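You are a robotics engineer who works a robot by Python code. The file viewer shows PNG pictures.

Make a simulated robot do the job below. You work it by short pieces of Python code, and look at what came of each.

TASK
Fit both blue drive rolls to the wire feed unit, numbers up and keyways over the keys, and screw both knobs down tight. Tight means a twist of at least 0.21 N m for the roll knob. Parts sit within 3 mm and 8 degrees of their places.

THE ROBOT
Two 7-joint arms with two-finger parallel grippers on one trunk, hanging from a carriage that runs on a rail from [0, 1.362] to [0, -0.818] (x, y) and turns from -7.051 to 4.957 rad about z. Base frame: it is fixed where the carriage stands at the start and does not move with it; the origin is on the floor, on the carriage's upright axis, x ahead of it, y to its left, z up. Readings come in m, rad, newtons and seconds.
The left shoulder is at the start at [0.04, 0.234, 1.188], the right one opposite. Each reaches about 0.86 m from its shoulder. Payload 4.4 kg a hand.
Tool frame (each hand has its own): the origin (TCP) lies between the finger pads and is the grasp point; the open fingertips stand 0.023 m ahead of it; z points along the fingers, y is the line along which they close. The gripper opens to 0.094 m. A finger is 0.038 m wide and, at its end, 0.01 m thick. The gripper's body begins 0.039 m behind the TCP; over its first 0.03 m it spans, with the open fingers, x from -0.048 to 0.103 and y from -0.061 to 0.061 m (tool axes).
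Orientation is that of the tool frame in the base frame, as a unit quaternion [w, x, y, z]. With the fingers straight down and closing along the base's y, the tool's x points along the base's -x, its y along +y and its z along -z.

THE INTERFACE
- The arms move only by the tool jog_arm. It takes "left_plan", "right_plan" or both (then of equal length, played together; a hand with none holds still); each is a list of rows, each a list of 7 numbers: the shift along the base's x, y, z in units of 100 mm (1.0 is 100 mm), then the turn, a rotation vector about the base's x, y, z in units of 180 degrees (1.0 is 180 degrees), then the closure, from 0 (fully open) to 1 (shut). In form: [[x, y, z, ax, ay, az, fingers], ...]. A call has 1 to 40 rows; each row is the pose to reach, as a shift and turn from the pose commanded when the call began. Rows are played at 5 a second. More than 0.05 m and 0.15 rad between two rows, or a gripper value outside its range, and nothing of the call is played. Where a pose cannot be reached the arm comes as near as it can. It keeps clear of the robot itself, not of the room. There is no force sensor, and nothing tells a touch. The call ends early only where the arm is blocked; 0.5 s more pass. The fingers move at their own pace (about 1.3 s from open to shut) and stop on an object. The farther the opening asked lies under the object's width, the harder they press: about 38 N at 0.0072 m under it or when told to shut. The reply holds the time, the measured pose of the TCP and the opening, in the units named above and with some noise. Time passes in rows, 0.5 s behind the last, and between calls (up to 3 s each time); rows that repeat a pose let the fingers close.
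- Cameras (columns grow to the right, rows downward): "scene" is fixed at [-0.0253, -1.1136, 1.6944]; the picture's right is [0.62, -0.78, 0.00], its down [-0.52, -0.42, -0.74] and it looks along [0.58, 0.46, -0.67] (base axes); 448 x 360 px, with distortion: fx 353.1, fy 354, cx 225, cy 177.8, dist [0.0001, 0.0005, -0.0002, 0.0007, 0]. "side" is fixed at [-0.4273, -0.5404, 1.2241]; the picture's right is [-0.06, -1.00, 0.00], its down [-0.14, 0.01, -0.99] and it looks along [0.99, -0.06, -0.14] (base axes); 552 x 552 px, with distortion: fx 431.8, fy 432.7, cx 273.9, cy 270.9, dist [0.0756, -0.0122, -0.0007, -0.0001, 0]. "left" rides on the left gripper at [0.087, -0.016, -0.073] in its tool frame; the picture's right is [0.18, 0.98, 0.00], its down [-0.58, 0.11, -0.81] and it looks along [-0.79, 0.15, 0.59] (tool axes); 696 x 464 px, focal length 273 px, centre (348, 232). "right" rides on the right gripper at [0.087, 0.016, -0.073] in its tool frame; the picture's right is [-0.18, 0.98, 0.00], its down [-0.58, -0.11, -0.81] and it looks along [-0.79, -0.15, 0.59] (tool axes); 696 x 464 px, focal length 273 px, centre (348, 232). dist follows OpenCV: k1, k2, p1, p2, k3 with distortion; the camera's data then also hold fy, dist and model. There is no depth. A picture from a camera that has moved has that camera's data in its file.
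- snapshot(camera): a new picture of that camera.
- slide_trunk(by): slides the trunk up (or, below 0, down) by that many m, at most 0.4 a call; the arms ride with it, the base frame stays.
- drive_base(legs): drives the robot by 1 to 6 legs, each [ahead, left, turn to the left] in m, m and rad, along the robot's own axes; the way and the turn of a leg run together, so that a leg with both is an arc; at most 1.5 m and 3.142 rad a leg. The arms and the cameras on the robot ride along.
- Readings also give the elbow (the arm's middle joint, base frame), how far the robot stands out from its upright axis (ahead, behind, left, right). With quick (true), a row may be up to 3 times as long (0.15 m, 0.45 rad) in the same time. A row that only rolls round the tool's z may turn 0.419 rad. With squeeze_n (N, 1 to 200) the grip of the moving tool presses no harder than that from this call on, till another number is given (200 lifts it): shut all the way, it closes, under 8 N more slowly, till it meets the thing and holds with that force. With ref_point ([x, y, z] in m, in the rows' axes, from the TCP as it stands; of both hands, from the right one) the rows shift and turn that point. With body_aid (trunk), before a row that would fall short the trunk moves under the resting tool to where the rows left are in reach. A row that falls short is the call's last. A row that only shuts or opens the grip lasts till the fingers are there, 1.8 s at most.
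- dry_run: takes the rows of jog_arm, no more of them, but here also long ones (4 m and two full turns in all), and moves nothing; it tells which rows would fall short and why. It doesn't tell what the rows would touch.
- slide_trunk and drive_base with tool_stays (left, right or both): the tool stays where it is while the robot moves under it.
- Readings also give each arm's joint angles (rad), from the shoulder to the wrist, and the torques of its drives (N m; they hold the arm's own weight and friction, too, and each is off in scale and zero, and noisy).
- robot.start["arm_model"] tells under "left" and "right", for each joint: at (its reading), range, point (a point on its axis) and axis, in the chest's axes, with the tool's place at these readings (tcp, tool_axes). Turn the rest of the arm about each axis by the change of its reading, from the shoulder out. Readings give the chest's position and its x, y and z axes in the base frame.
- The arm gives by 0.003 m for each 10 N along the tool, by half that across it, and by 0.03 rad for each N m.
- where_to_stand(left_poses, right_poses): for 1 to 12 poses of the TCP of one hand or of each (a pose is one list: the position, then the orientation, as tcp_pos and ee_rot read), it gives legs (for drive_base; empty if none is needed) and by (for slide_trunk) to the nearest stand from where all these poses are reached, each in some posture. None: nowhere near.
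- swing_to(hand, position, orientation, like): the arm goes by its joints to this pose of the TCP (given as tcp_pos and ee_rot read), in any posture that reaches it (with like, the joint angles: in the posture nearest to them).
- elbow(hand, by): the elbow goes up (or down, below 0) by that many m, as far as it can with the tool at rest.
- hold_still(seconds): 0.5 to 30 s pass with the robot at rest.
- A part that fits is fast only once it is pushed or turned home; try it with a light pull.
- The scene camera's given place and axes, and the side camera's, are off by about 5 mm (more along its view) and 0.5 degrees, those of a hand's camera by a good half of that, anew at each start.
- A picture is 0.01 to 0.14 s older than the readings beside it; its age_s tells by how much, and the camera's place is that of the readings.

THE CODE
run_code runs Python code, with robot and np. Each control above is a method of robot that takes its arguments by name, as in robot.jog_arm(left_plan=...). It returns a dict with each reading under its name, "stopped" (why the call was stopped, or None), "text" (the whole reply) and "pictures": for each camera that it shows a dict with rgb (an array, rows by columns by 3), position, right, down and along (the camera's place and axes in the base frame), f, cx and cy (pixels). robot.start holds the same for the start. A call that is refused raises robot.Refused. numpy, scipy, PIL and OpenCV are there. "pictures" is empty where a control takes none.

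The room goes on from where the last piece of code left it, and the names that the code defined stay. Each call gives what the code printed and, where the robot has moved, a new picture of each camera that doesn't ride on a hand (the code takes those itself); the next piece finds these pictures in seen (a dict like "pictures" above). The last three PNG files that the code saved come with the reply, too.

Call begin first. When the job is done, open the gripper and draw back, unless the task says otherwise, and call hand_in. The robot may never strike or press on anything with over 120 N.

Request:
begin()

```text
The code runs in /workdir/runs/start0.
clock: 0.0
left_tcp_pos: [0.4424, -0.0659, 1.2515]
left_ee_rot: [-0.001, 0.0, 1.0, 0.0]
left_width: 0.0938
left_joint angles: [1.758, 0.052, -1.143, 1.518, 1.752, -2.011, 1.548]
left_joint torques: [26.4, 1.51, 7.46, -0.61, 0.31, -0.3, -0.13]
left_elbow: [0.4063, 0.2275, 1.2699]
right_tcp_pos: [0.3524, -0.54, 1.268]
right_ee_rot: [0.001, 0.001, 1.0, 0.0]
right_width: 0.0941
right_joint angles: [0.213, 2.028, 0.051, 1.745, 2.068, -1.749, 0.183]
right_joint torques: [6.57, 19.17, 6.51, -4.97, -0.15, -0.34, 0.21]
right_elbow: [0.035, -0.569, 1.3567]
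trunk travel left (down, up): [-0.325, 0.445]
robot x, y, heading: [0.0061, 0.0004, 0.004]
stands out: [0.499, 0.094, 0.305, 0.643]
chest position: [0.0009, -0.0003, 1.1882]
chest axes: [[1.0, 0.0, 0.0], [0.0, 1.0, 0.0], [0.0, 0.0, 1.0]]
at 0 s; pictures: scene, side
```

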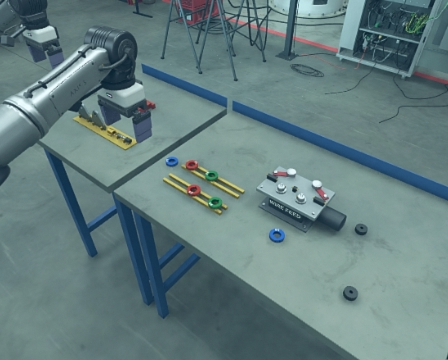

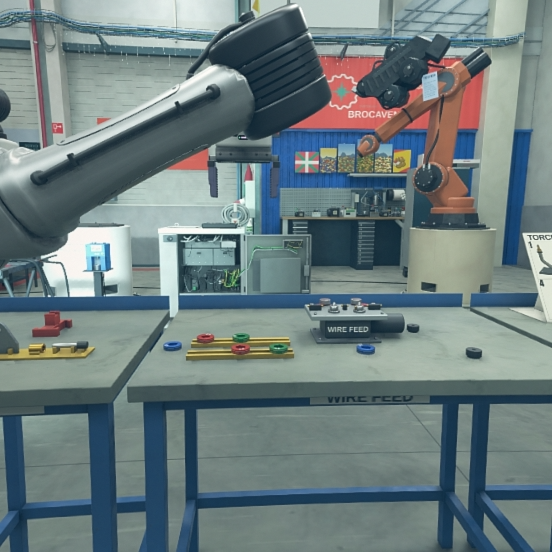

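```python
import numpy as np, cv2
from PIL import Image
s=robot.start
print(s.keys())
for k,v in s.items():
    if k not in('pictures','text'): print(k,v)
for k,p in s['pictures'].items():
    print(k,{a:b for a,b in p.items() if a!='rgb'})
for c in ['left','right']:
    r=robot.snapshot(camera=c)
    p=r['pictures'][c]
    print({a:b for a,b in p.items() if a!='rgb'})
    Image.fromarray(p['rgb']).save(c+'.png')
p=s['pictures']['scene']
Image.fromarray(p['rgb'][130:330,140:400]).resize((1300,1000),Image.BICUBIC).save('z.png')
```

```text
dict_keys(['stopped', 'text', 'clock', 'left_tcp_pos', 'left_ee_rot', 'left_width', 'left_joint angles', 'left_joint torques', 'left_elbow', 'right_tcp_pos', 'right_ee_rot', 'right_width', 'right_joint angles', 'right_joint torques', 'right_elbow', 'trunk travel left (down, up)', 'robot x, y, heading', 'stands out', 'chest position', 'chest axes', 'pictures', 'arm_model'])
stopped None
clock 0.0
left_tcp_pos [0.4424, -0.0659, 1.2515]
left_ee_rot [-0.001, 0.0, 1.0, 0.0]
left_width 0.0938
left_joint angles [1.758, 0.052, -1.143, 1.518, 1.752, -2.011, 1.548]
left_joint torques [26.4, 1.51, 7.46, -0.61, 0.31, -0.3, -0.13]
left_elbow [0.4063, 0.2275, 1.2699]
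right_tcp_pos [0.3524, -0.54, 1.268]
right_ee_rot [0.001, 0.001, 1.0, 0.0]
right_width 0.0941
right_joint angles [0.213, 2.028, 0.051, 1.745, 2.068, -1.749, 0.183]
right_joint torques [6.57, 19.17, 6.51, -4.97, -0.15, -0.34, 0.21]
right_elbow [0.035, -0.569, 1.3567]
trunk travel left (down, up) [-0.325, 0.445]
robot x, y, heading [0.0061, 0.0004, 0.004]
stands out [0.499, 0.094, 0.305, 0.643]
chest position [0.0009, -0.0003, 1.1882]
chest axes [[1.0, 0.0, 0.0], [0.0, 1.0, 0.0], [0.0, 0.0, 1.0]]
arm_model {'left': {'at': [1.75755, 0.05201, -1.14337, 1.51913, 1.75266, -2.0101, 1.54846], 'range': [[-1.15192, 2.96706], [-0.40143, 2.56563], [-2.56563, 2.56563], [0.03491, 2.51327], [-2.86234, 2.86234], [-2.00713, 2.00713], [-3.00197, 3.00197]], 'point': [[0.04, 0.1614, 0.0], [0.04, 0.2344, 0.0], [0.1502, 0.2402, 0.0208], [0.4065, 0.2254, 0.0825], [0.4393, 0.1342, 0.1319], [0.4438, -0.0661, 0.226], [0.4438, -0.0661, 0.171]], 'axis': [[0.0, -1.0, 0.0], [-0.1856, 0.0, 0.9826], [-0.9813, -0.0519, -0.1854], [0.1901, -0.414, -0.8902], [-0.0203, 0.9049, -0.4251], [-0.9997, -0.0224, 0.0001], [0.0001, -0.0001, 1.0]], 'slides': [False, False, False, False, False, False, False], 'tcp': [0.4438, -0.0661, 0.064], 'tool_axes': [[-1.0, 0.0, 0.0001], [0.0, 1.0, 0.0001], [-0.0001, 0.0001, -1.0]]}, 'right': {'at': [0.2131, 2.02772, 0.05096, 1.74585, 2.06752, -1.74865, 0.18274], 'range': [[-1.15192, 2.96706], [-0.40143, 2.56563], [-2.56563, 2.56563], [0.03491, 2.51327], [-2.86234, 2.86234], [-2.00713, 2.00713], [-3.00197, 3.00197]], 'point': [[0.04, -0.1614, 0.0], [0.04, -0.2343, 0.0], [0.0295, -0.3352, 0.0485], [0.0353, -0.5697, 0.1695], [0.1385, -0.5786, 0.2026], [0.3527, -0.5391, 0.2418], [0.3527, -0.5391, 0.1868]], 'axis': [[0.0, -1.0, 0.0], [-0.9774, 0.0, -0.2115], [-0.0933, -0.8974, 0.4312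], [-0.2394, 0.4407, 0.8652], [0.9679, 0.1785, 0.1769], [0.1813, -0.9834, 0.0002], [0.0, -0.0002, -1.0]], 'slides': [False, False, False, False, False, False, False], 'tcp': [0.3527, -0.5392, 0.0798], 'tool_axes': [[-1.0, 0.0004, 0.0], [0.0004, 1.0, -0.0002], [0.0, -0.0002, -1.0]]}}
scene {'position': array([-0.0253, -1.1136,  1.6944]), 'right': array([ 0.6229, -0.7823,  0.    ]), 'down': array([-0.5229, -0.4163, -0.7439]), 'along': array([ 0.5819,  0.4633, -0.6683]), 'f': 353.1, 'cx': 225.0, 'cy': 177.8, 'fy': 354.0, 'dist': array([ 0.0001,  0.0005, -0.0002,  0.0007,  0.    ]), 'model': 'radial', 'age_s': 0.036}
right {'position': array([ 0.2665, -0.521 ,  1.3421]), 'right': array([0.1841, 0.9829, 0.    ]), 'down': array([ 0.582 , -0.1091,  0.8058]), 'along': array([ 0.792 , -0.1484, -0.5922]), 'f': 273.2, 'cx': 348.0, 'cy': 232.0, 'age_s': 0.035}
left {'position': array([ 0.3564, -0.0824,  1.3248]), 'right': array([-0.1832,  0.9831,  0.001 ]), 'down': array([0.5812, 0.1075, 0.8066]), 'along': array([ 0.7928,  0.1484, -0.5911]), 'f': 273.2, 'cx': 348.0, 'cy': 232.0, 'age_s': 0.04}
side {'position': array([-0.4273, -0.5404,  1.2241]), 'right': array([-0.0572, -0.9984,  0.    ]), 'down': array([-0.1383,  0.0079, -0.9904]), 'along': array([ 0.9887, -0.0567, -0.1386]), 'f': 431.8, 'cx': 273.9, 'cy': 270.9, 'fy': 432.7, 'dist': array([ 0.0756, -0.0122, -0.0007, -0.0001,  0.    ]), 'model': 'radial', 'age_s': 0.034}
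{'position': array([ 0.3564, -0.0824,  1.3248]), 'right': array([-0.1832,  0.9831,  0.001 ]), 'down': array([0.5812, 0.1075, 0.8066]), 'along': array([ 0.7928,  0.1484, -0.5911]), 'f': 273.2, 'cx': 348.0, 'cy': 232.0, 'age_s': 0.04}
{'position': array([ 0.2665, -0.521 ,  1.3421]), 'right': array([0.1841, 0.9829, 0.    ]), 'down': array([ 0.582 , -0.1091,  0.8058]), 'along': array([ 0.792 , -0.1484, -0.5922]), 'f': 273.2, 'cx': 348.0, 'cy': 232.0, 'age_s': 0.035}
at 0 s; pictures: left.png, right.png, z.png
```

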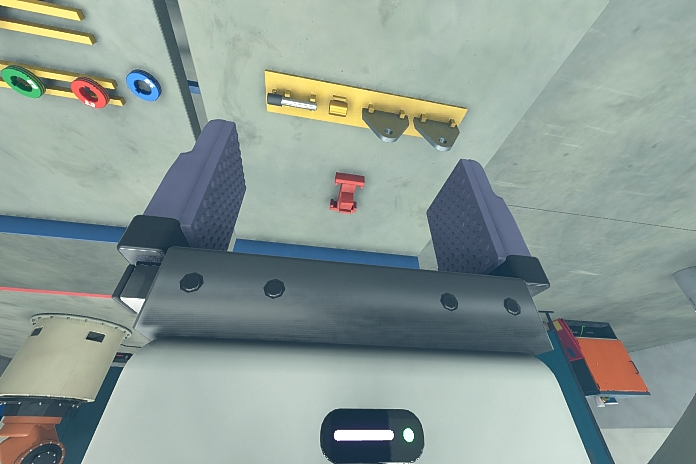

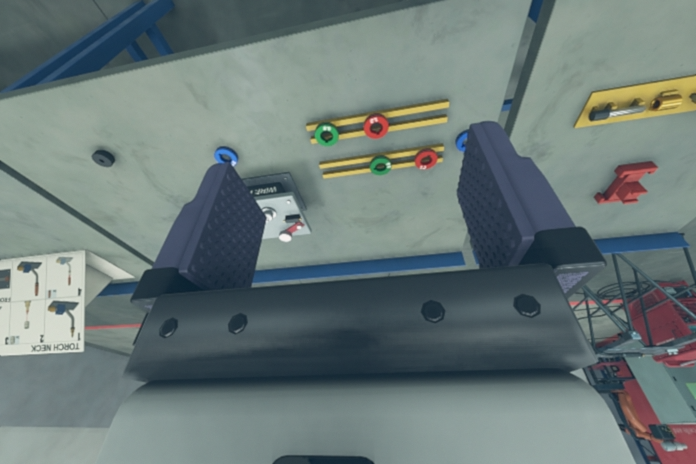

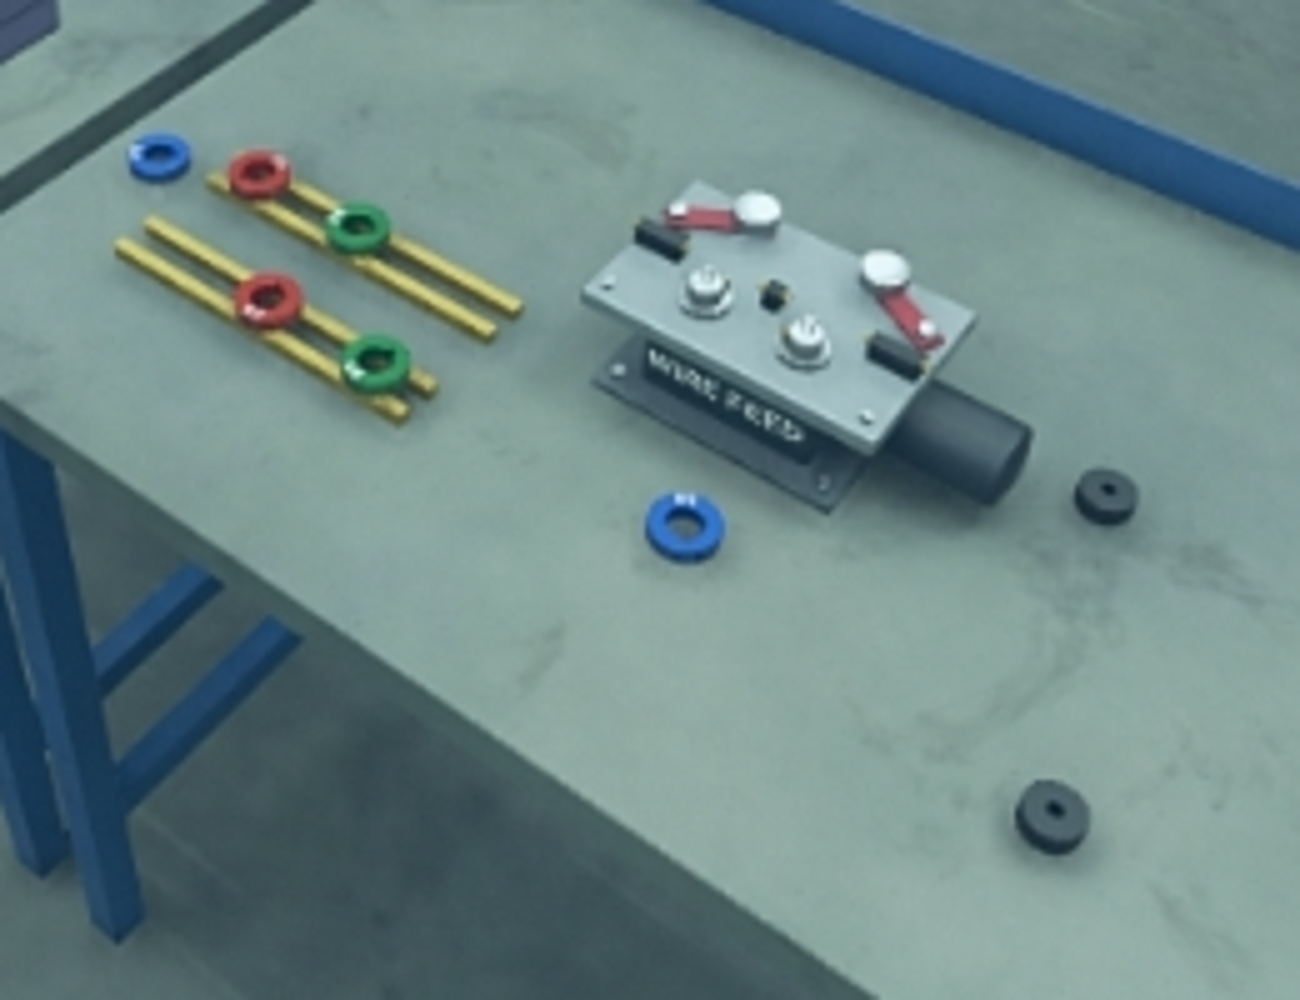

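```python
from scipy.spatial.transform import Rotation as Rot
def Kof(p): return np.array([[p['f'],0,p['cx']],[0,p.get('fy',p['f']),p['cy']],[0,0,1.]])
def Rc(p):
    M=np.array([p['right'],p['down'],p['along']],float).T
    u,_,vt=np.linalg.svd(M); return u@vt
def ray(p,uv):
    uv=np.array(uv,float).reshape(-1,1,2)
    n=cv2.undistortPoints(uv,Kof(p),np.array(p.get('dist',np.zeros(5)),float)).reshape(-1,2)
    d=np.c_[n,np.ones(len(n))]@Rc(p).T
    d/=np.linalg.norm(d,axis=1)[:,None]
    return np.array(p['position'],float),d.squeeze()
def proj(p,X):
    X=np.array(X,float).reshape(-1,3)
    c=(X-p['position'])@Rc(p)
    uv,_=cv2.projectPoints(c,np.zeros(3),np.zeros(3),Kof(p),np.array(p.get('dist',np.zeros(5)),float))
    return uv.reshape(-1,2).squeeze()
def tri(obs):
    A=np.zeros((3,3));b=np.zeros(3)
    for p,uv in obs:
        o,d=ray(p,uv);M=np.eye(3)-np.outer(d,d);A+=M;b+=M@o
    X=np.linalg.solve(A,b)
    return X,[np.round(proj(p,X)-uv,1) for p,uv in obs]
def onz(p,uv,z):
    o,d=ray(p,uv)
    if d.ndim==1: return o+d*(z-o[2])/d[2]
    return o+d*((z-o[2])/d[:,2])[:,None]
np.set_printoptions(precision=4,suppress=True,linewidth=150)
sc=s['pictures']['scene'];sd=s['pictures']['side'];pr=s['pictures']['right'];pl=s['pictures']['left']
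def z2(u,v): return (140+u/5-0.5,130+v/5-0.5)
print('blueA',tri([(sc,z2(160,155)),(sd,(172.5,344)),(pl,(143,85))]))
print('blueB',tri([(sc,z2(685,522)),(sd,(366,347)),(pr,(227,156))]))
print('knob1',tri([(sc,z2(1053,810)),(sd,(474,350)),(pr,(103,158))]))
print('knob2',tri([(sc,z2(1107,490)),(sd,(413,326))]))
print('sh1',tri([(sc,z2(707,280)),(sd,(334,306))]))
print('sh2',tri([(sc,z2(805,330)),(sd,(360,306))]))
Image.fromarray(sd['rgb'][270:390,140:500]).resize((1440,480),Image.BICUBIC).save('z.png')
```

```text
blueA (array([ 0.6179, -0.3529,  0.8975]), [array([-1. ,  0.4]), array([0.9, 0.4]), array([0.5, 2.7])])
blueB (array([ 0.5709, -0.8238,  0.8959]), [array([-1.1,  0.3]), array([1.4, 0.5]), array([1. , 1.9])])
knob1 (array([ 0.5263, -1.0646,  0.9016]), [array([-1.6,  0.2]), array([2.3, 0.2]), array([2.2, 1.9])])
knob2 (array([ 0.7483, -1.0045,  0.8974]), [array([-0.3, -0.7]), array([0.7, 0.5])])
sh1 (array([ 0.681 , -0.764 ,  0.9731]), [array([-0.2, -0.4]), array([0.4, 0.3])])
sh2 (array([ 0.6789, -0.832 ,  0.9735]), [array([-0. , -0.1]), array([0.1, 0.1])])
at 0 s; pictures: z.png
```

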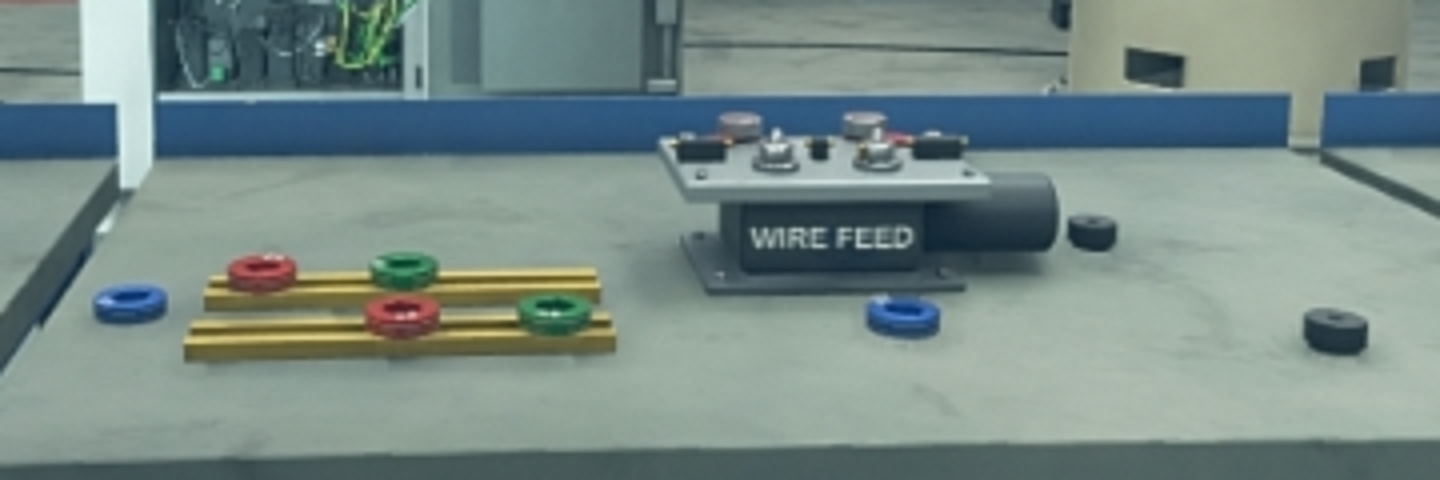

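```python
def q2R(q): return Rot.from_quat([q[1],q[2],q[3],q[0]])
def R2q(R):
    q=R.as_quat(); return [q[3],q[0],q[1],q[2]]
R0=q2R([0,0,1,0])
def Rdown(yaw_deg,tilt_deg=0):
    # tilt about tool y (positive: camera looks more steeply down)
    return Rot.from_euler('z',yaw_deg,degrees=True)*R0*Rot.from_euler('y',tilt_deg,degrees=True)
P=[[0.618,-0.353,0.91],[0.571,-0.824,0.91],[0.526,-1.065,0.91],[0.748,-1.005,0.91],[0.68,-0.764,1.0],[0.68,-0.832,1.05]]
print(robot.where_to_stand(left_poses=[p+R2q(Rdown(0)) for p in P]))
r=robot.drive_base(legs=[[0,-0.78,0]])
print(r['text'])
```

```text
{'stopped': None, 'text': 'legs: [[-0.0002, -0.8144, 0.0], [0.0, 0.0, -1.047]]\nby: 0.0', 'legs': [[-0.0002, -0.8144, 0.0], [0.0, 0.0, -1.047]], 'by': 0.0, 'pictures': {}}
clock: 4.1
left_tcp_pos: [0.4444, -0.8503, 1.2525]
left_ee_rot: [0.0, -0.003, 1.0, -0.001]
left_width: 0.0938
left_joint angles: [1.758, 0.052, -1.143, 1.518, 1.752, -2.011, 1.548]
left_joint torques: [26.83, 2.5, 8.17, -0.98, 0.14, -0.32, -0.17]
left_elbow: [0.4029, -0.559, 1.2717]
right_tcp_pos: [0.3552, -1.3248, 1.2681]
right_ee_rot: [0.0, -0.001, 1.0, 0.0]
right_width: 0.0941
right_joint angles: [0.213, 2.028, 0.051, 1.745, 2.068, -1.749, 0.183]
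right_joint torques: [6.3, 19.15, 6.27, -4.47, -0.1, -0.32, 0.13]
right_elbow: [0.0374, -1.3569, 1.353]
trunk travel left (down, up): [-0.325, 0.445]
robot x, y, heading: [-0.0004, -0.7865, 0.006]
stands out: [0.499, 0.094, 0.304, 0.644]
chest position: [-0.0001, -0.7868, 1.1876]
chest axes: [[1.0, 0.0046, 0.0], [-0.0046, 1.0, -0.0009], [0.0, 0.0009, 1.0]]
at 4 s; pictures: scene, side
```

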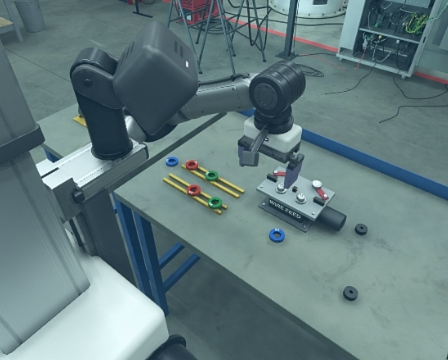

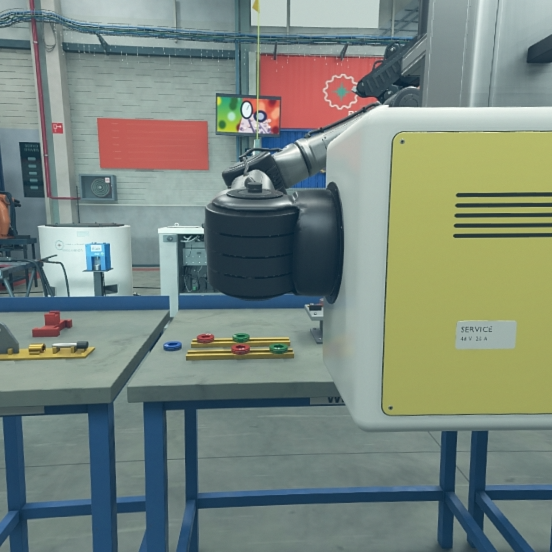

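```python
import pickle
last=r
CMD={'left':dict(p=np.array(r['left_tcp_pos']),R=q2R(r['left_ee_rot']),g=0.0),
     'right':dict(p=np.array(r['right_tcp_pos']),R=q2R(r['right_ee_rot']),g=0.0)}
def resync(h,r):
    CMD[h]['p']=np.array(r[h+'_tcp_pos']);CMD[h]['R']=q2R(r[h+'_ee_rot'])
def mkrow(h,p,R,g):
    c=CMD[h]
    return list(map(float,np.r_[(np.array(p)-c['p'])*10,(R*c['R'].inv()).as_rotvec()/np.pi,g]))
def interp(p0,Ra,p1,Rb,step=0.03,rstep=0.12):
    d=np.array(p1)-p0; rv=(Rb*Ra.inv()).as_rotvec()
    n=max(1,int(np.ceil(max(np.linalg.norm(d)/step,np.linalg.norm(rv)/rstep))))
    return [(p0+d*i/n,Rot.from_rotvec(rv*i/n)*Ra) for i in range(1,n+1)]
def yawof(R):
    x=R.apply([1,0,0]); return np.degrees(np.arctan2(-x[1],-x[0]))
def show(h,r):
    R=q2R(r[h+'_ee_rot'])
    print(h,'t',r['clock'],'p',np.array(r[h+'_tcp_pos']),'err_mm',np.round((np.array(r[h+'_tcp_pos'])-CMD[h]['p'])*1000,1),'rerr_deg',np.round(np.degrees((R*CMD[h]['R'].inv()).as_rotvec()),2),'yaw',round(yawof(R),1),'w',r[h+'_width'],'\n   q',r[h+'_joint angles'],'tq',r[h+'_joint torques'],'stop',r['stopped'])
def play(h,poses,quiet=False,**kw):
    global last
    # poses: list of (p,R,g)
    for i in range(0,len(poses),40):
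        ch=poses[i:i+40]
        rows=[mkrow(h,*x) for x in ch]
        r=robot.jog_arm(**{h+'_plan':rows},**kw); last=r
        CMD[h].update(p=np.array(ch[-1][0],float),R=ch[-1][1],g=ch[-1][2])
        if r['stopped']:
            print('STOPPED',r['text']); resync(h,r); raise RuntimeError('stopped')
    if not quiet: show(h,r)
    return r
def move(h,p=None,R=None,g=None,step=0.03,rstep=0.12,hold=1,quiet=False,**kw):
    c=CMD[h]
    p=c['p'] if p is None else np.array(p,float); R=c['R'] if R is None else R; g=c['g'] if g is None else g
    ps=[(a,b,g) for a,b in interp(c['p'],c['R'],p,R,step,rstep)]
    ps+= [ps[-1]]*hold
    return play(h,ps,quiet,**kw)
def dry(h,way):
    rows=[mkrow(h,p,R,CMD[h]['g']) for p,R in way]
    r=robot.dry_run(**{h+'_plan':rows}); print(r['text']); return r
SN={}
def snap(name,c='left',save=True):
    r=robot.snapshot(camera=c); p=r['pictures'][c]
    p['tcp']=np.array(r.get(c+'_tcp_pos',last.get(c+'_tcp_pos',[0,0,0]))); p['q']=r.get(c+'_ee_rot',last.get(c+'_ee_rot'))
    p['w']=r.get(c+'_width',last.get(c+'_width'))
    SN[name]=p
    if save: Image.fromarray(p['rgb']).save(name+'.png')
    return p
def crop(p,c,hw,sc=6,name=None,hh=None,grid=False):
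    hh=hh or hw
    x0=int(round(c[0]))-hw;y0=int(round(c[1]))-hh
    im=Image.fromarray(p['rgb']).crop((x0,y0,x0+2*hw,y0+2*hh)).resize((2*hw*sc,2*hh*sc),Image.BICUBIC)
    if name: im.save(name); print(name,'origin',x0,y0,'scale',sc)
    return im,x0,y0
dry('left',[([0.6,-0.80,1.12],Rdown(0)),([0.66,-0.80,1.06],Rdown(0)),([0.62,-0.80,1.06],Rdown(0,25))])
print(robot.snapshot(camera='left').keys())
```

```text
every row is in reach
dict_keys(['stopped', 'text', 'taken', 'pictures'])
at 4 s; pictures: scene, side
```

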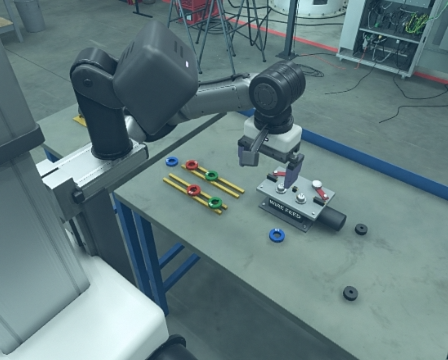

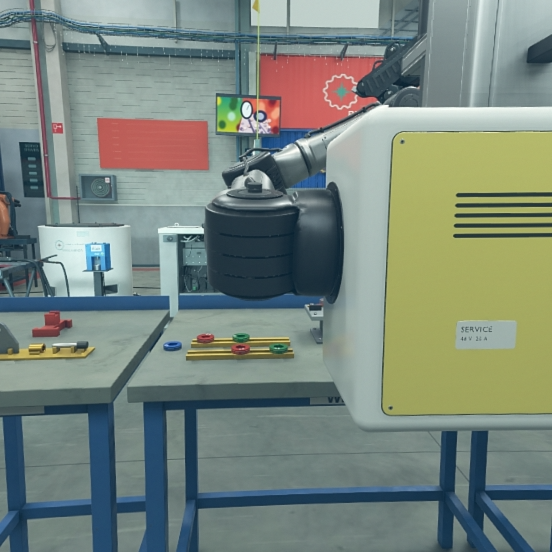

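```python
move('left',[0.62,-0.80,1.15],Rdown(0),hold=2)
p=snap('a0')
move('left',[0.66,-0.80,1.05],Rdown(0),hold=2)
p=snap('a1')
print({k:v for k,v in p.items() if k!='rgb'})
```

```text
left t 6.0 p [ 0.6199 -0.8007  1.1486] err_mm [-0.1 -0.7 -1.4] rerr_deg [ 0.23  0.   -0.34] yaw -0.3 w 0.0938 
   q [1.745, 0.059, -1.501, 1.0, 1.672, -1.735, 0.946] tq [32.03, 1.54, 6.82, -0.2, 0.09, -0.2, -0.09] stop None
left t 7.4 p [ 0.6596 -0.7979  1.0494] err_mm [-0.4  2.1 -0.6] rerr_deg [ 0.23 -0.11 -0.34] yaw -0.3 w 0.0938 
   q [1.6, -0.01, -1.56, 0.805, 1.581, -1.6, 0.806] tq [32.46, 0.3, 5.61, 0.2, 0.18, -0.21, -0.21] stop None
{'position': array([ 0.5716, -0.8139,  1.1217]), 'right': array([-0.179 ,  0.9838,  0.0043]), 'down': array([0.5815, 0.1022, 0.8072]), 'along': array([ 0.7937,  0.147 , -0.5903]), 'f': 273.2, 'cx': 348.0, 'cy': 232.0, 'age_s': 0.025, 'tcp': array([ 0.6596, -0.7979,  1.0494]), 'q': [0.001, 0.003, 1.0, 0.002], 'w': 0.0938}
at 7 s; pictures: scene, side, a0.png, a1.png
```

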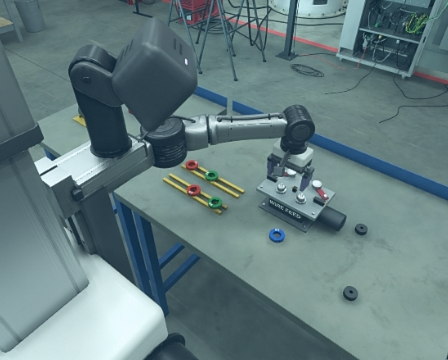

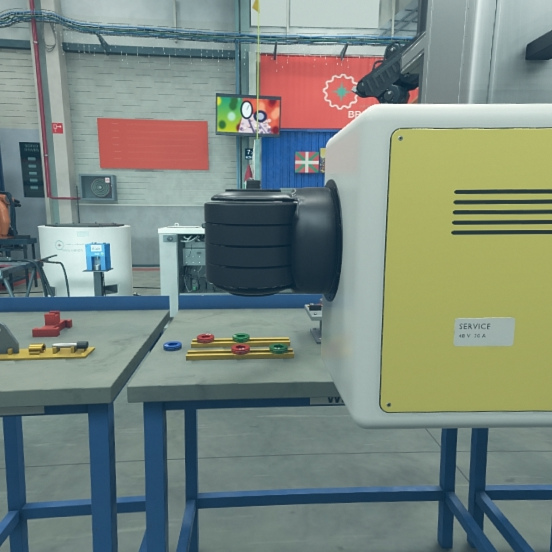

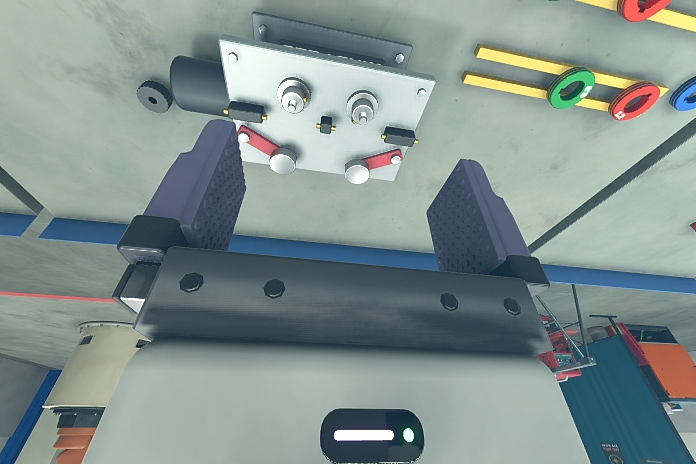

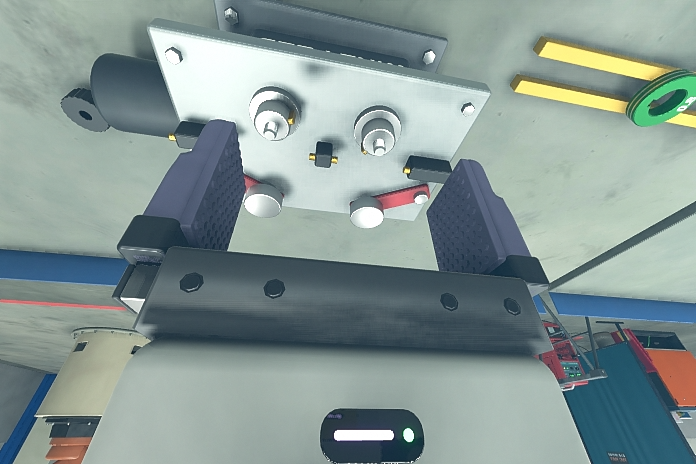

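```python
crop(SN['a1'],(325,130),90,7,'z.png',hh=60)
```

```text
z.png origin 235 70 scale 7
at 7 s; pictures: z.png
```

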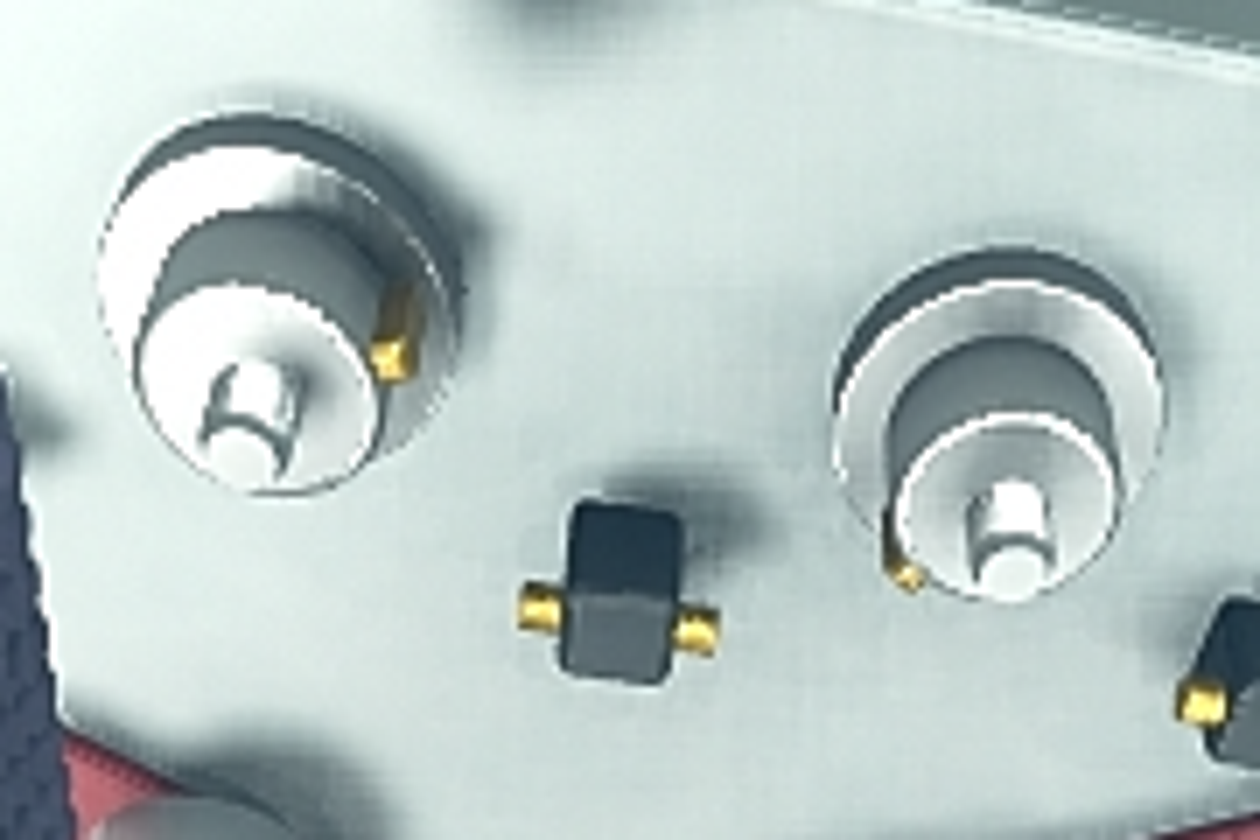

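```python
C=np.array([0.68,-0.798,1.035])
views=[]
def yawto(h,p,y0,y1,**kw):
    # explicit yaw path
    c=CMD[h]; n=max(1,int(np.ceil(max(abs(y1-y0)/8,np.linalg.norm(np.array(p)-c['p'])/0.03))))
    ps=[(c['p']+(np.array(p)-c['p'])*i/n,Rdown(y0+(y1-y0)*i/n),c['g']) for i in range(1,n+1)]
    return play(h,ps+[ps[-1]]*2,**kw)
dry('left',[(C,Rdown(y)) for y in [0,45,90,45,0,-45,-90,-135,-180]])
y0=0
for i,y in enumerate([0,45,90]):
    yawto('left',C,y0,y); y0=y
    snap('u%d'%y)
```

```text
every row is in reach
left t 8.3 p [ 0.6811 -0.7969  1.0337] err_mm [ 1.1  1.1 -1.3] rerr_deg [ 0.11  0.   -0.11] yaw -0.1 w 0.0938 
   q [1.578, -0.091, -1.562, 0.604, 1.566, -1.583, 0.686] tq [32.91, 0.31, 4.59, 0.37, 0.12, -0.28, -0.1] stop None
left t 9.9 p [ 0.6797 -0.7977  1.0342] err_mm [-0.3  0.3 -0.8] rerr_deg [0.12 0.3  0.18] yaw 45.2 w 0.0938 
   q [1.571, -0.094, -1.562, 0.597, 1.566, -1.581, 1.475] tq [33.19, 0.88, 4.78, 1.54, 0.15, -0.36, -0.26] stop None
left t 11.6 p [ 0.68   -0.7978  1.0342] err_mm [ 0.   0.2 -0.8] rerr_deg [-0.16  0.32 -0.16] yaw 89.8 w 0.0938 
   q [1.557, -0.093, -1.515, 0.597, 1.52, -1.593, 2.251] tq [32.39, 0.65, 4.53, 1.11, 0.17, -0.17, -0.14] stop None
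at 12 s; pictures: scene, side, u0.png, u45.png, u90.png
```

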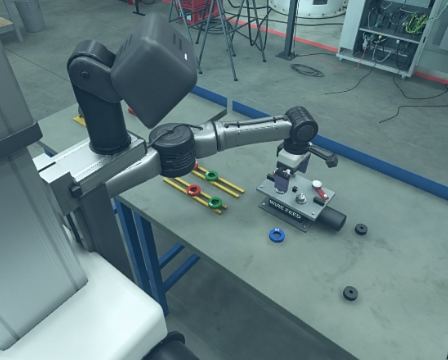

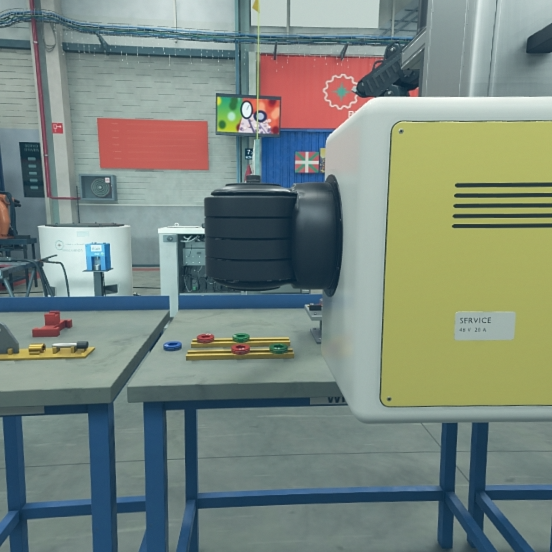

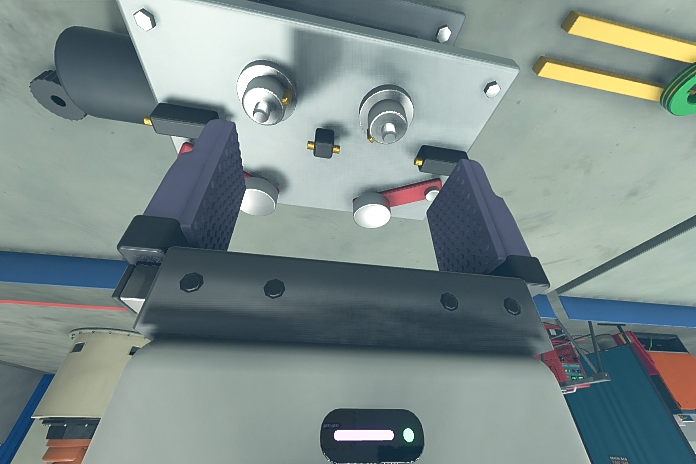

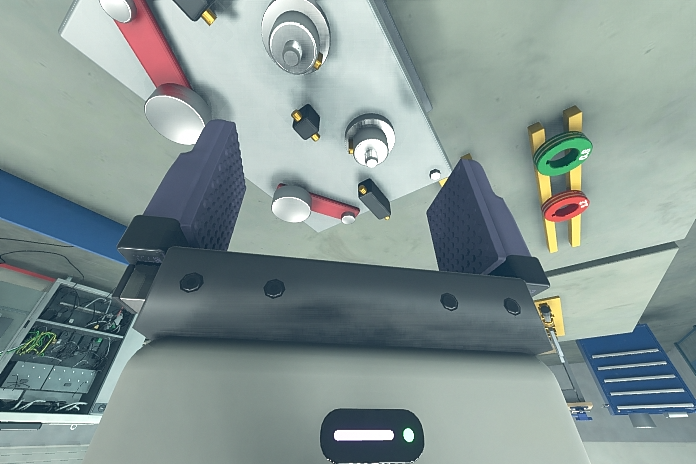

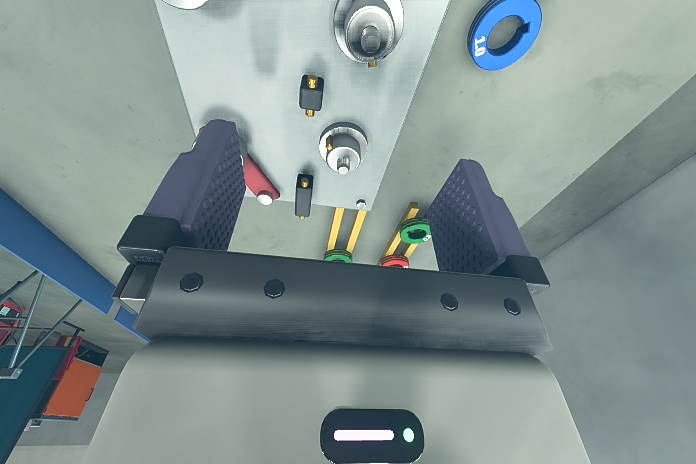

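```python
yawto('left',[0.62,-0.80,1.15],90,0)
r=robot.drive_base(legs=[[0,-0.02,0],[0,0,-1.0]],tool_stays='left'); last=r
print(r['text'])
resync('left',r);resync('right',r)
```

```text
left t 14.6 p [ 0.6197 -0.7993  1.1491] err_mm [-0.3  0.7 -0.9] rerr_deg [-0.11 -0.11 -0.23] yaw -0.2 w 0.0938 
   q [1.728, 0.066, -1.48, 1.016, 1.649, -1.738, 0.951] tq [30.79, 1.16, 6.55, -0.57, 0.05, -0.26, -0.14] stop None
clock: 23.8
left_tcp_pos: [0.6202, -0.795, 1.1496]
left_ee_rot: [-0.003, -0.004, 1.0, 0.001]
left_width: 0.0938
left_joint angles: [1.684, 1.656, -1.319, 2.014, 1.73, -1.908, 1.381]
left_joint torques: [11.42, -1.51, 8.41, -0.03, 0.2, -0.35, 0.01]
left_elbow: [0.5315, -0.5035, 1.2017]
right_tcp_pos: [-0.2572, -1.3966, 1.2661]
right_ee_rot: [0.0, 0.476, 0.88, 0.0]
right_width: 0.0941
right_joint angles: [0.22, 2.018, 0.042, 1.756, 2.058, -1.744, 0.188]
right_joint torques: [6.38, 19.8, 6.26, -5.32, -0.12, -0.34, 0.18]
right_elbow: [-0.4557, -1.1492, 1.3582]
trunk travel left (down, up): [-0.33, 0.44]
robot x, y, heading: [0.0007, -0.8088, -0.986]
stands out: [0.401, 0.094, 0.675, 0.645]
chest position: [-0.0013, -0.8065, 1.1942]
chest axes: [[0.5485, -0.8362, 0.0], [0.8362, 0.5485, 0.0], [0.0, 0.0, 1.0]]
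at 24 s; pictures: scene, side
```

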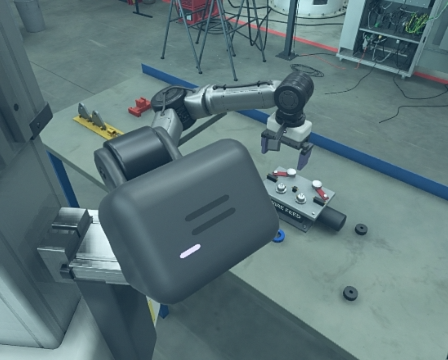

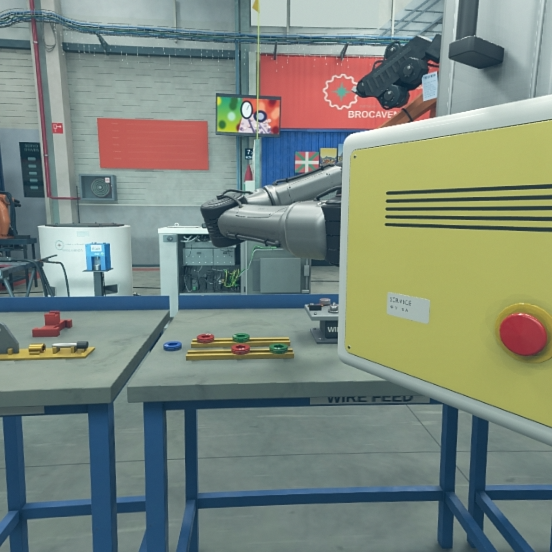

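```python
def vpos(c,y,back,z):
    a=np.radians(y); return np.array([c[0]-back*np.cos(a),c[1]-back*np.sin(a),z])
Cc=[0.68,-0.798]
ys=[45,0,-45,-90,-135,-180,-225]
dry('left',[(vpos(Cc,y,0.012,1.04),Rdown(y)) for y in ys])
y0=0
for y in ys:
    yawto('left',vpos(Cc,y,0.012,1.04),y0,y); y0=y
    robot.hold_still(seconds=0.5)
    snap('v%d'%y,save=False)
ims=[SN['v%d'%y]['rgb'][0:260,130:560] for y in ys]
ims.append(np.zeros_like(ims[0]));ims.append(np.zeros_like(ims[0]))
Image.fromarray(np.vstack([np.hstack(ims[i:i+3]) for i in (0,3,6)])).save('z.png')
```

```text
left hand would fall short: row 6, 7 (row 6: joint 2, 5, 7 at its end (1 is at the shoulder); short by 0.002 m and 0.559 rad; another posture of the arm reaches the last pose; with body_aid the robot looks for a place from which the rows are in reach)
left t 25.6 p [ 0.6715 -0.8075  1.0411] err_mm [-0.  -1.   1.1] rerr_deg [ 0.06  0.15 -0.18] yaw 44.8 w 0.0938 
   q [1.487, 1.635, -1.464, 1.88, 1.585, -1.593, 2.018] tq [11.89, 2.08, 9.1, 0.22, 0.22, -0.26, -0.32] stop None
left t 27.9 p [ 0.6688 -0.7988  1.0393] err_mm [ 0.8 -0.8 -0.7] rerr_deg [ 0.11  0.   -0.23] yaw -0.2 w 0.0938 
   q [1.443, 1.662, -1.429, 1.902, 1.587, -1.583, 1.229] tq [11.17, 2.45, 9.22, -0.06, 0.02, -0.25, -0.03] stop None
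left t 30.1 p [ 0.671  -0.7911  1.04  ] err_mm [-0.5 -1.6  0. ] rerr_deg [ 0.    0.   -0.28] yaw -45.3 w 0.0938 
   q [1.414, 1.679, -1.391, 1.897, 1.595, -1.587, 0.421] tq [11.18, 4.53, 8.77, 0.17, 0.06, -0.26, -0.31] stop None
left t 32.3 p [ 0.679  -0.7878  1.0407] err_mm [-1.  -1.8  0.7] rerr_deg [-0.08  0.08 -0.16] yaw -90.2 w 0.0938 
   q [1.375, 1.677, -1.356, 1.862, 1.599, -1.583, -0.394] tq [12.44, 4.45, 8.73, -0.13, 0.06, -0.36, -0.12] stop None
left t 34.6 p [ 0.6882 -0.7905  1.0404] err_mm [-0.3 -1.   0.4] rerr_deg [0.02 0.26 0.13] yaw -134.9 w 0.0938 
   q [1.34, 1.658, -1.321, 1.829, 1.599, -1.587, -1.19] tq [12.15, 4.28, 9.03, -0.11, 0.11, -0.32, -0.1] stop None
left t 36.8 p [ 0.6917 -0.7982  1.0395] err_mm [-0.3 -0.2 -0.5] rerr_deg [-0.    0.11 -0.34] yaw 179.7 w 0.0938 
   q [1.306, 1.635, -1.285, 1.812, 1.595, -1.587, -1.977] tq [12.36, 5.4, 8.77, 0.26, 0.23, -0.35, -0.1] stop None
left t 39.0 p [ 0.6891 -0.8069  1.0401] err_mm [ 0.6 -0.4  0.1] rerr_deg [ 0.04  0.11 -0.28] yaw 134.7 w 0.0938 
   q [1.274, 1.618, -1.25, 1.817, 1.592, -1.593, -2.742] tq [13.04, 6.61, 8.56, -0.12, 0.18, -0.19, -0.15] stop None
at 40 s; pictures: scene, side, z.png
```

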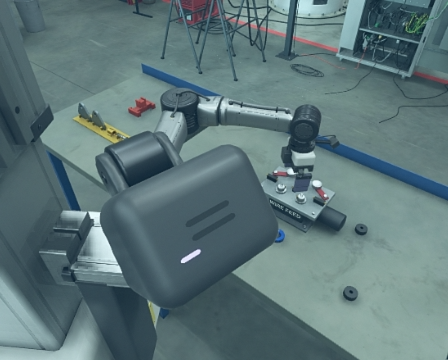

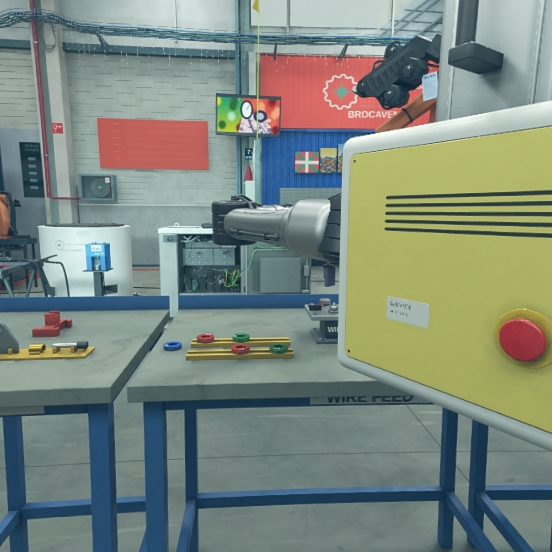

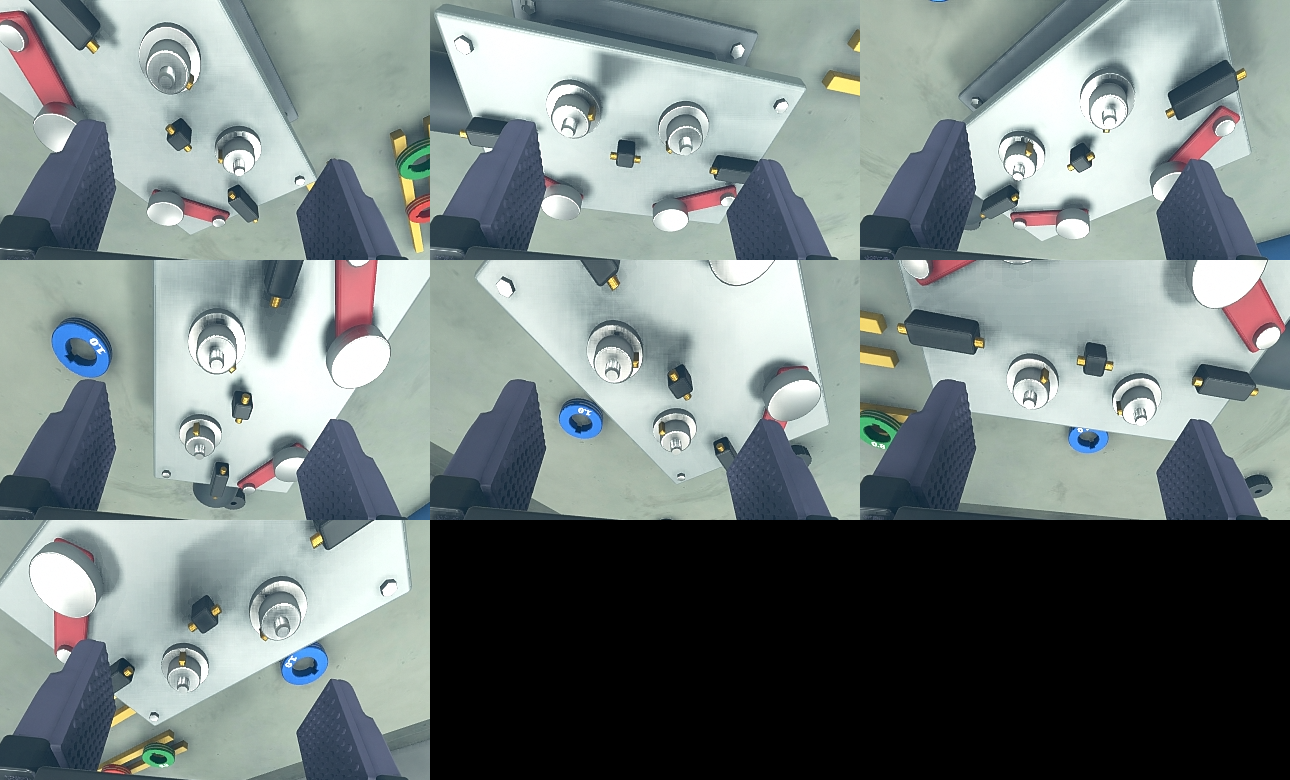

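```python
from PIL import ImageDraw
S1=np.array([0.681,-0.764,0.975]);S2=np.array([0.679,-0.832,0.975])
def sheet(names,X,hw=36,sc=5,cols=4,fn='z.png',overlay=None,cams=None):
    tiles=[];org={}
    for n in names:
        p=SN[n] if cams is None else cams(n)
        c=proj(p,X); im,x0,y0=crop(p,c,hw,sc); org[n]=(x0,y0)
        d=ImageDraw.Draw(im); d.text((3,3),n,fill=(255,0,0))
        if overlay is not None:
            for pts,col in overlay:
                uv=(np.atleast_2d(proj(p,pts))-[x0,y0]+0.5)*sc
                for u,v in uv: d.ellipse((u-1,v-1,u+1,v+1),fill=col)
        tiles.append(np.array(im))
    while len(tiles)%cols: tiles.append(np.zeros_like(tiles[0]))
    Image.fromarray(np.vstack([np.hstack(tiles[i:i+cols]) for i in range(0,len(tiles),cols)])).save(fn)
    return org
VN=['v%d'%y for y in ys]
o1=sheet(VN,S1,fn='s1.png');o2=sheet(VN,S2,fn='s2.png')
print(o1,o2)
```

```text
{'v45': (337, 144), 'v0': (363, 120), 'v-45': (365, 80), 'v-90': (321, 48), 'v-135': (272, 60), 'v-180': (249, 98), 'v-225': (263, 134)} {'v45': (273, 61), 'v0': (251, 99), 'v-45': (268, 133), 'v-90': (298, 147), 'v-135': (336, 144), 'v-180': (361, 118), 'v-225': (359, 81)}
at 40 s; pictures: s1.png, s2.png
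```

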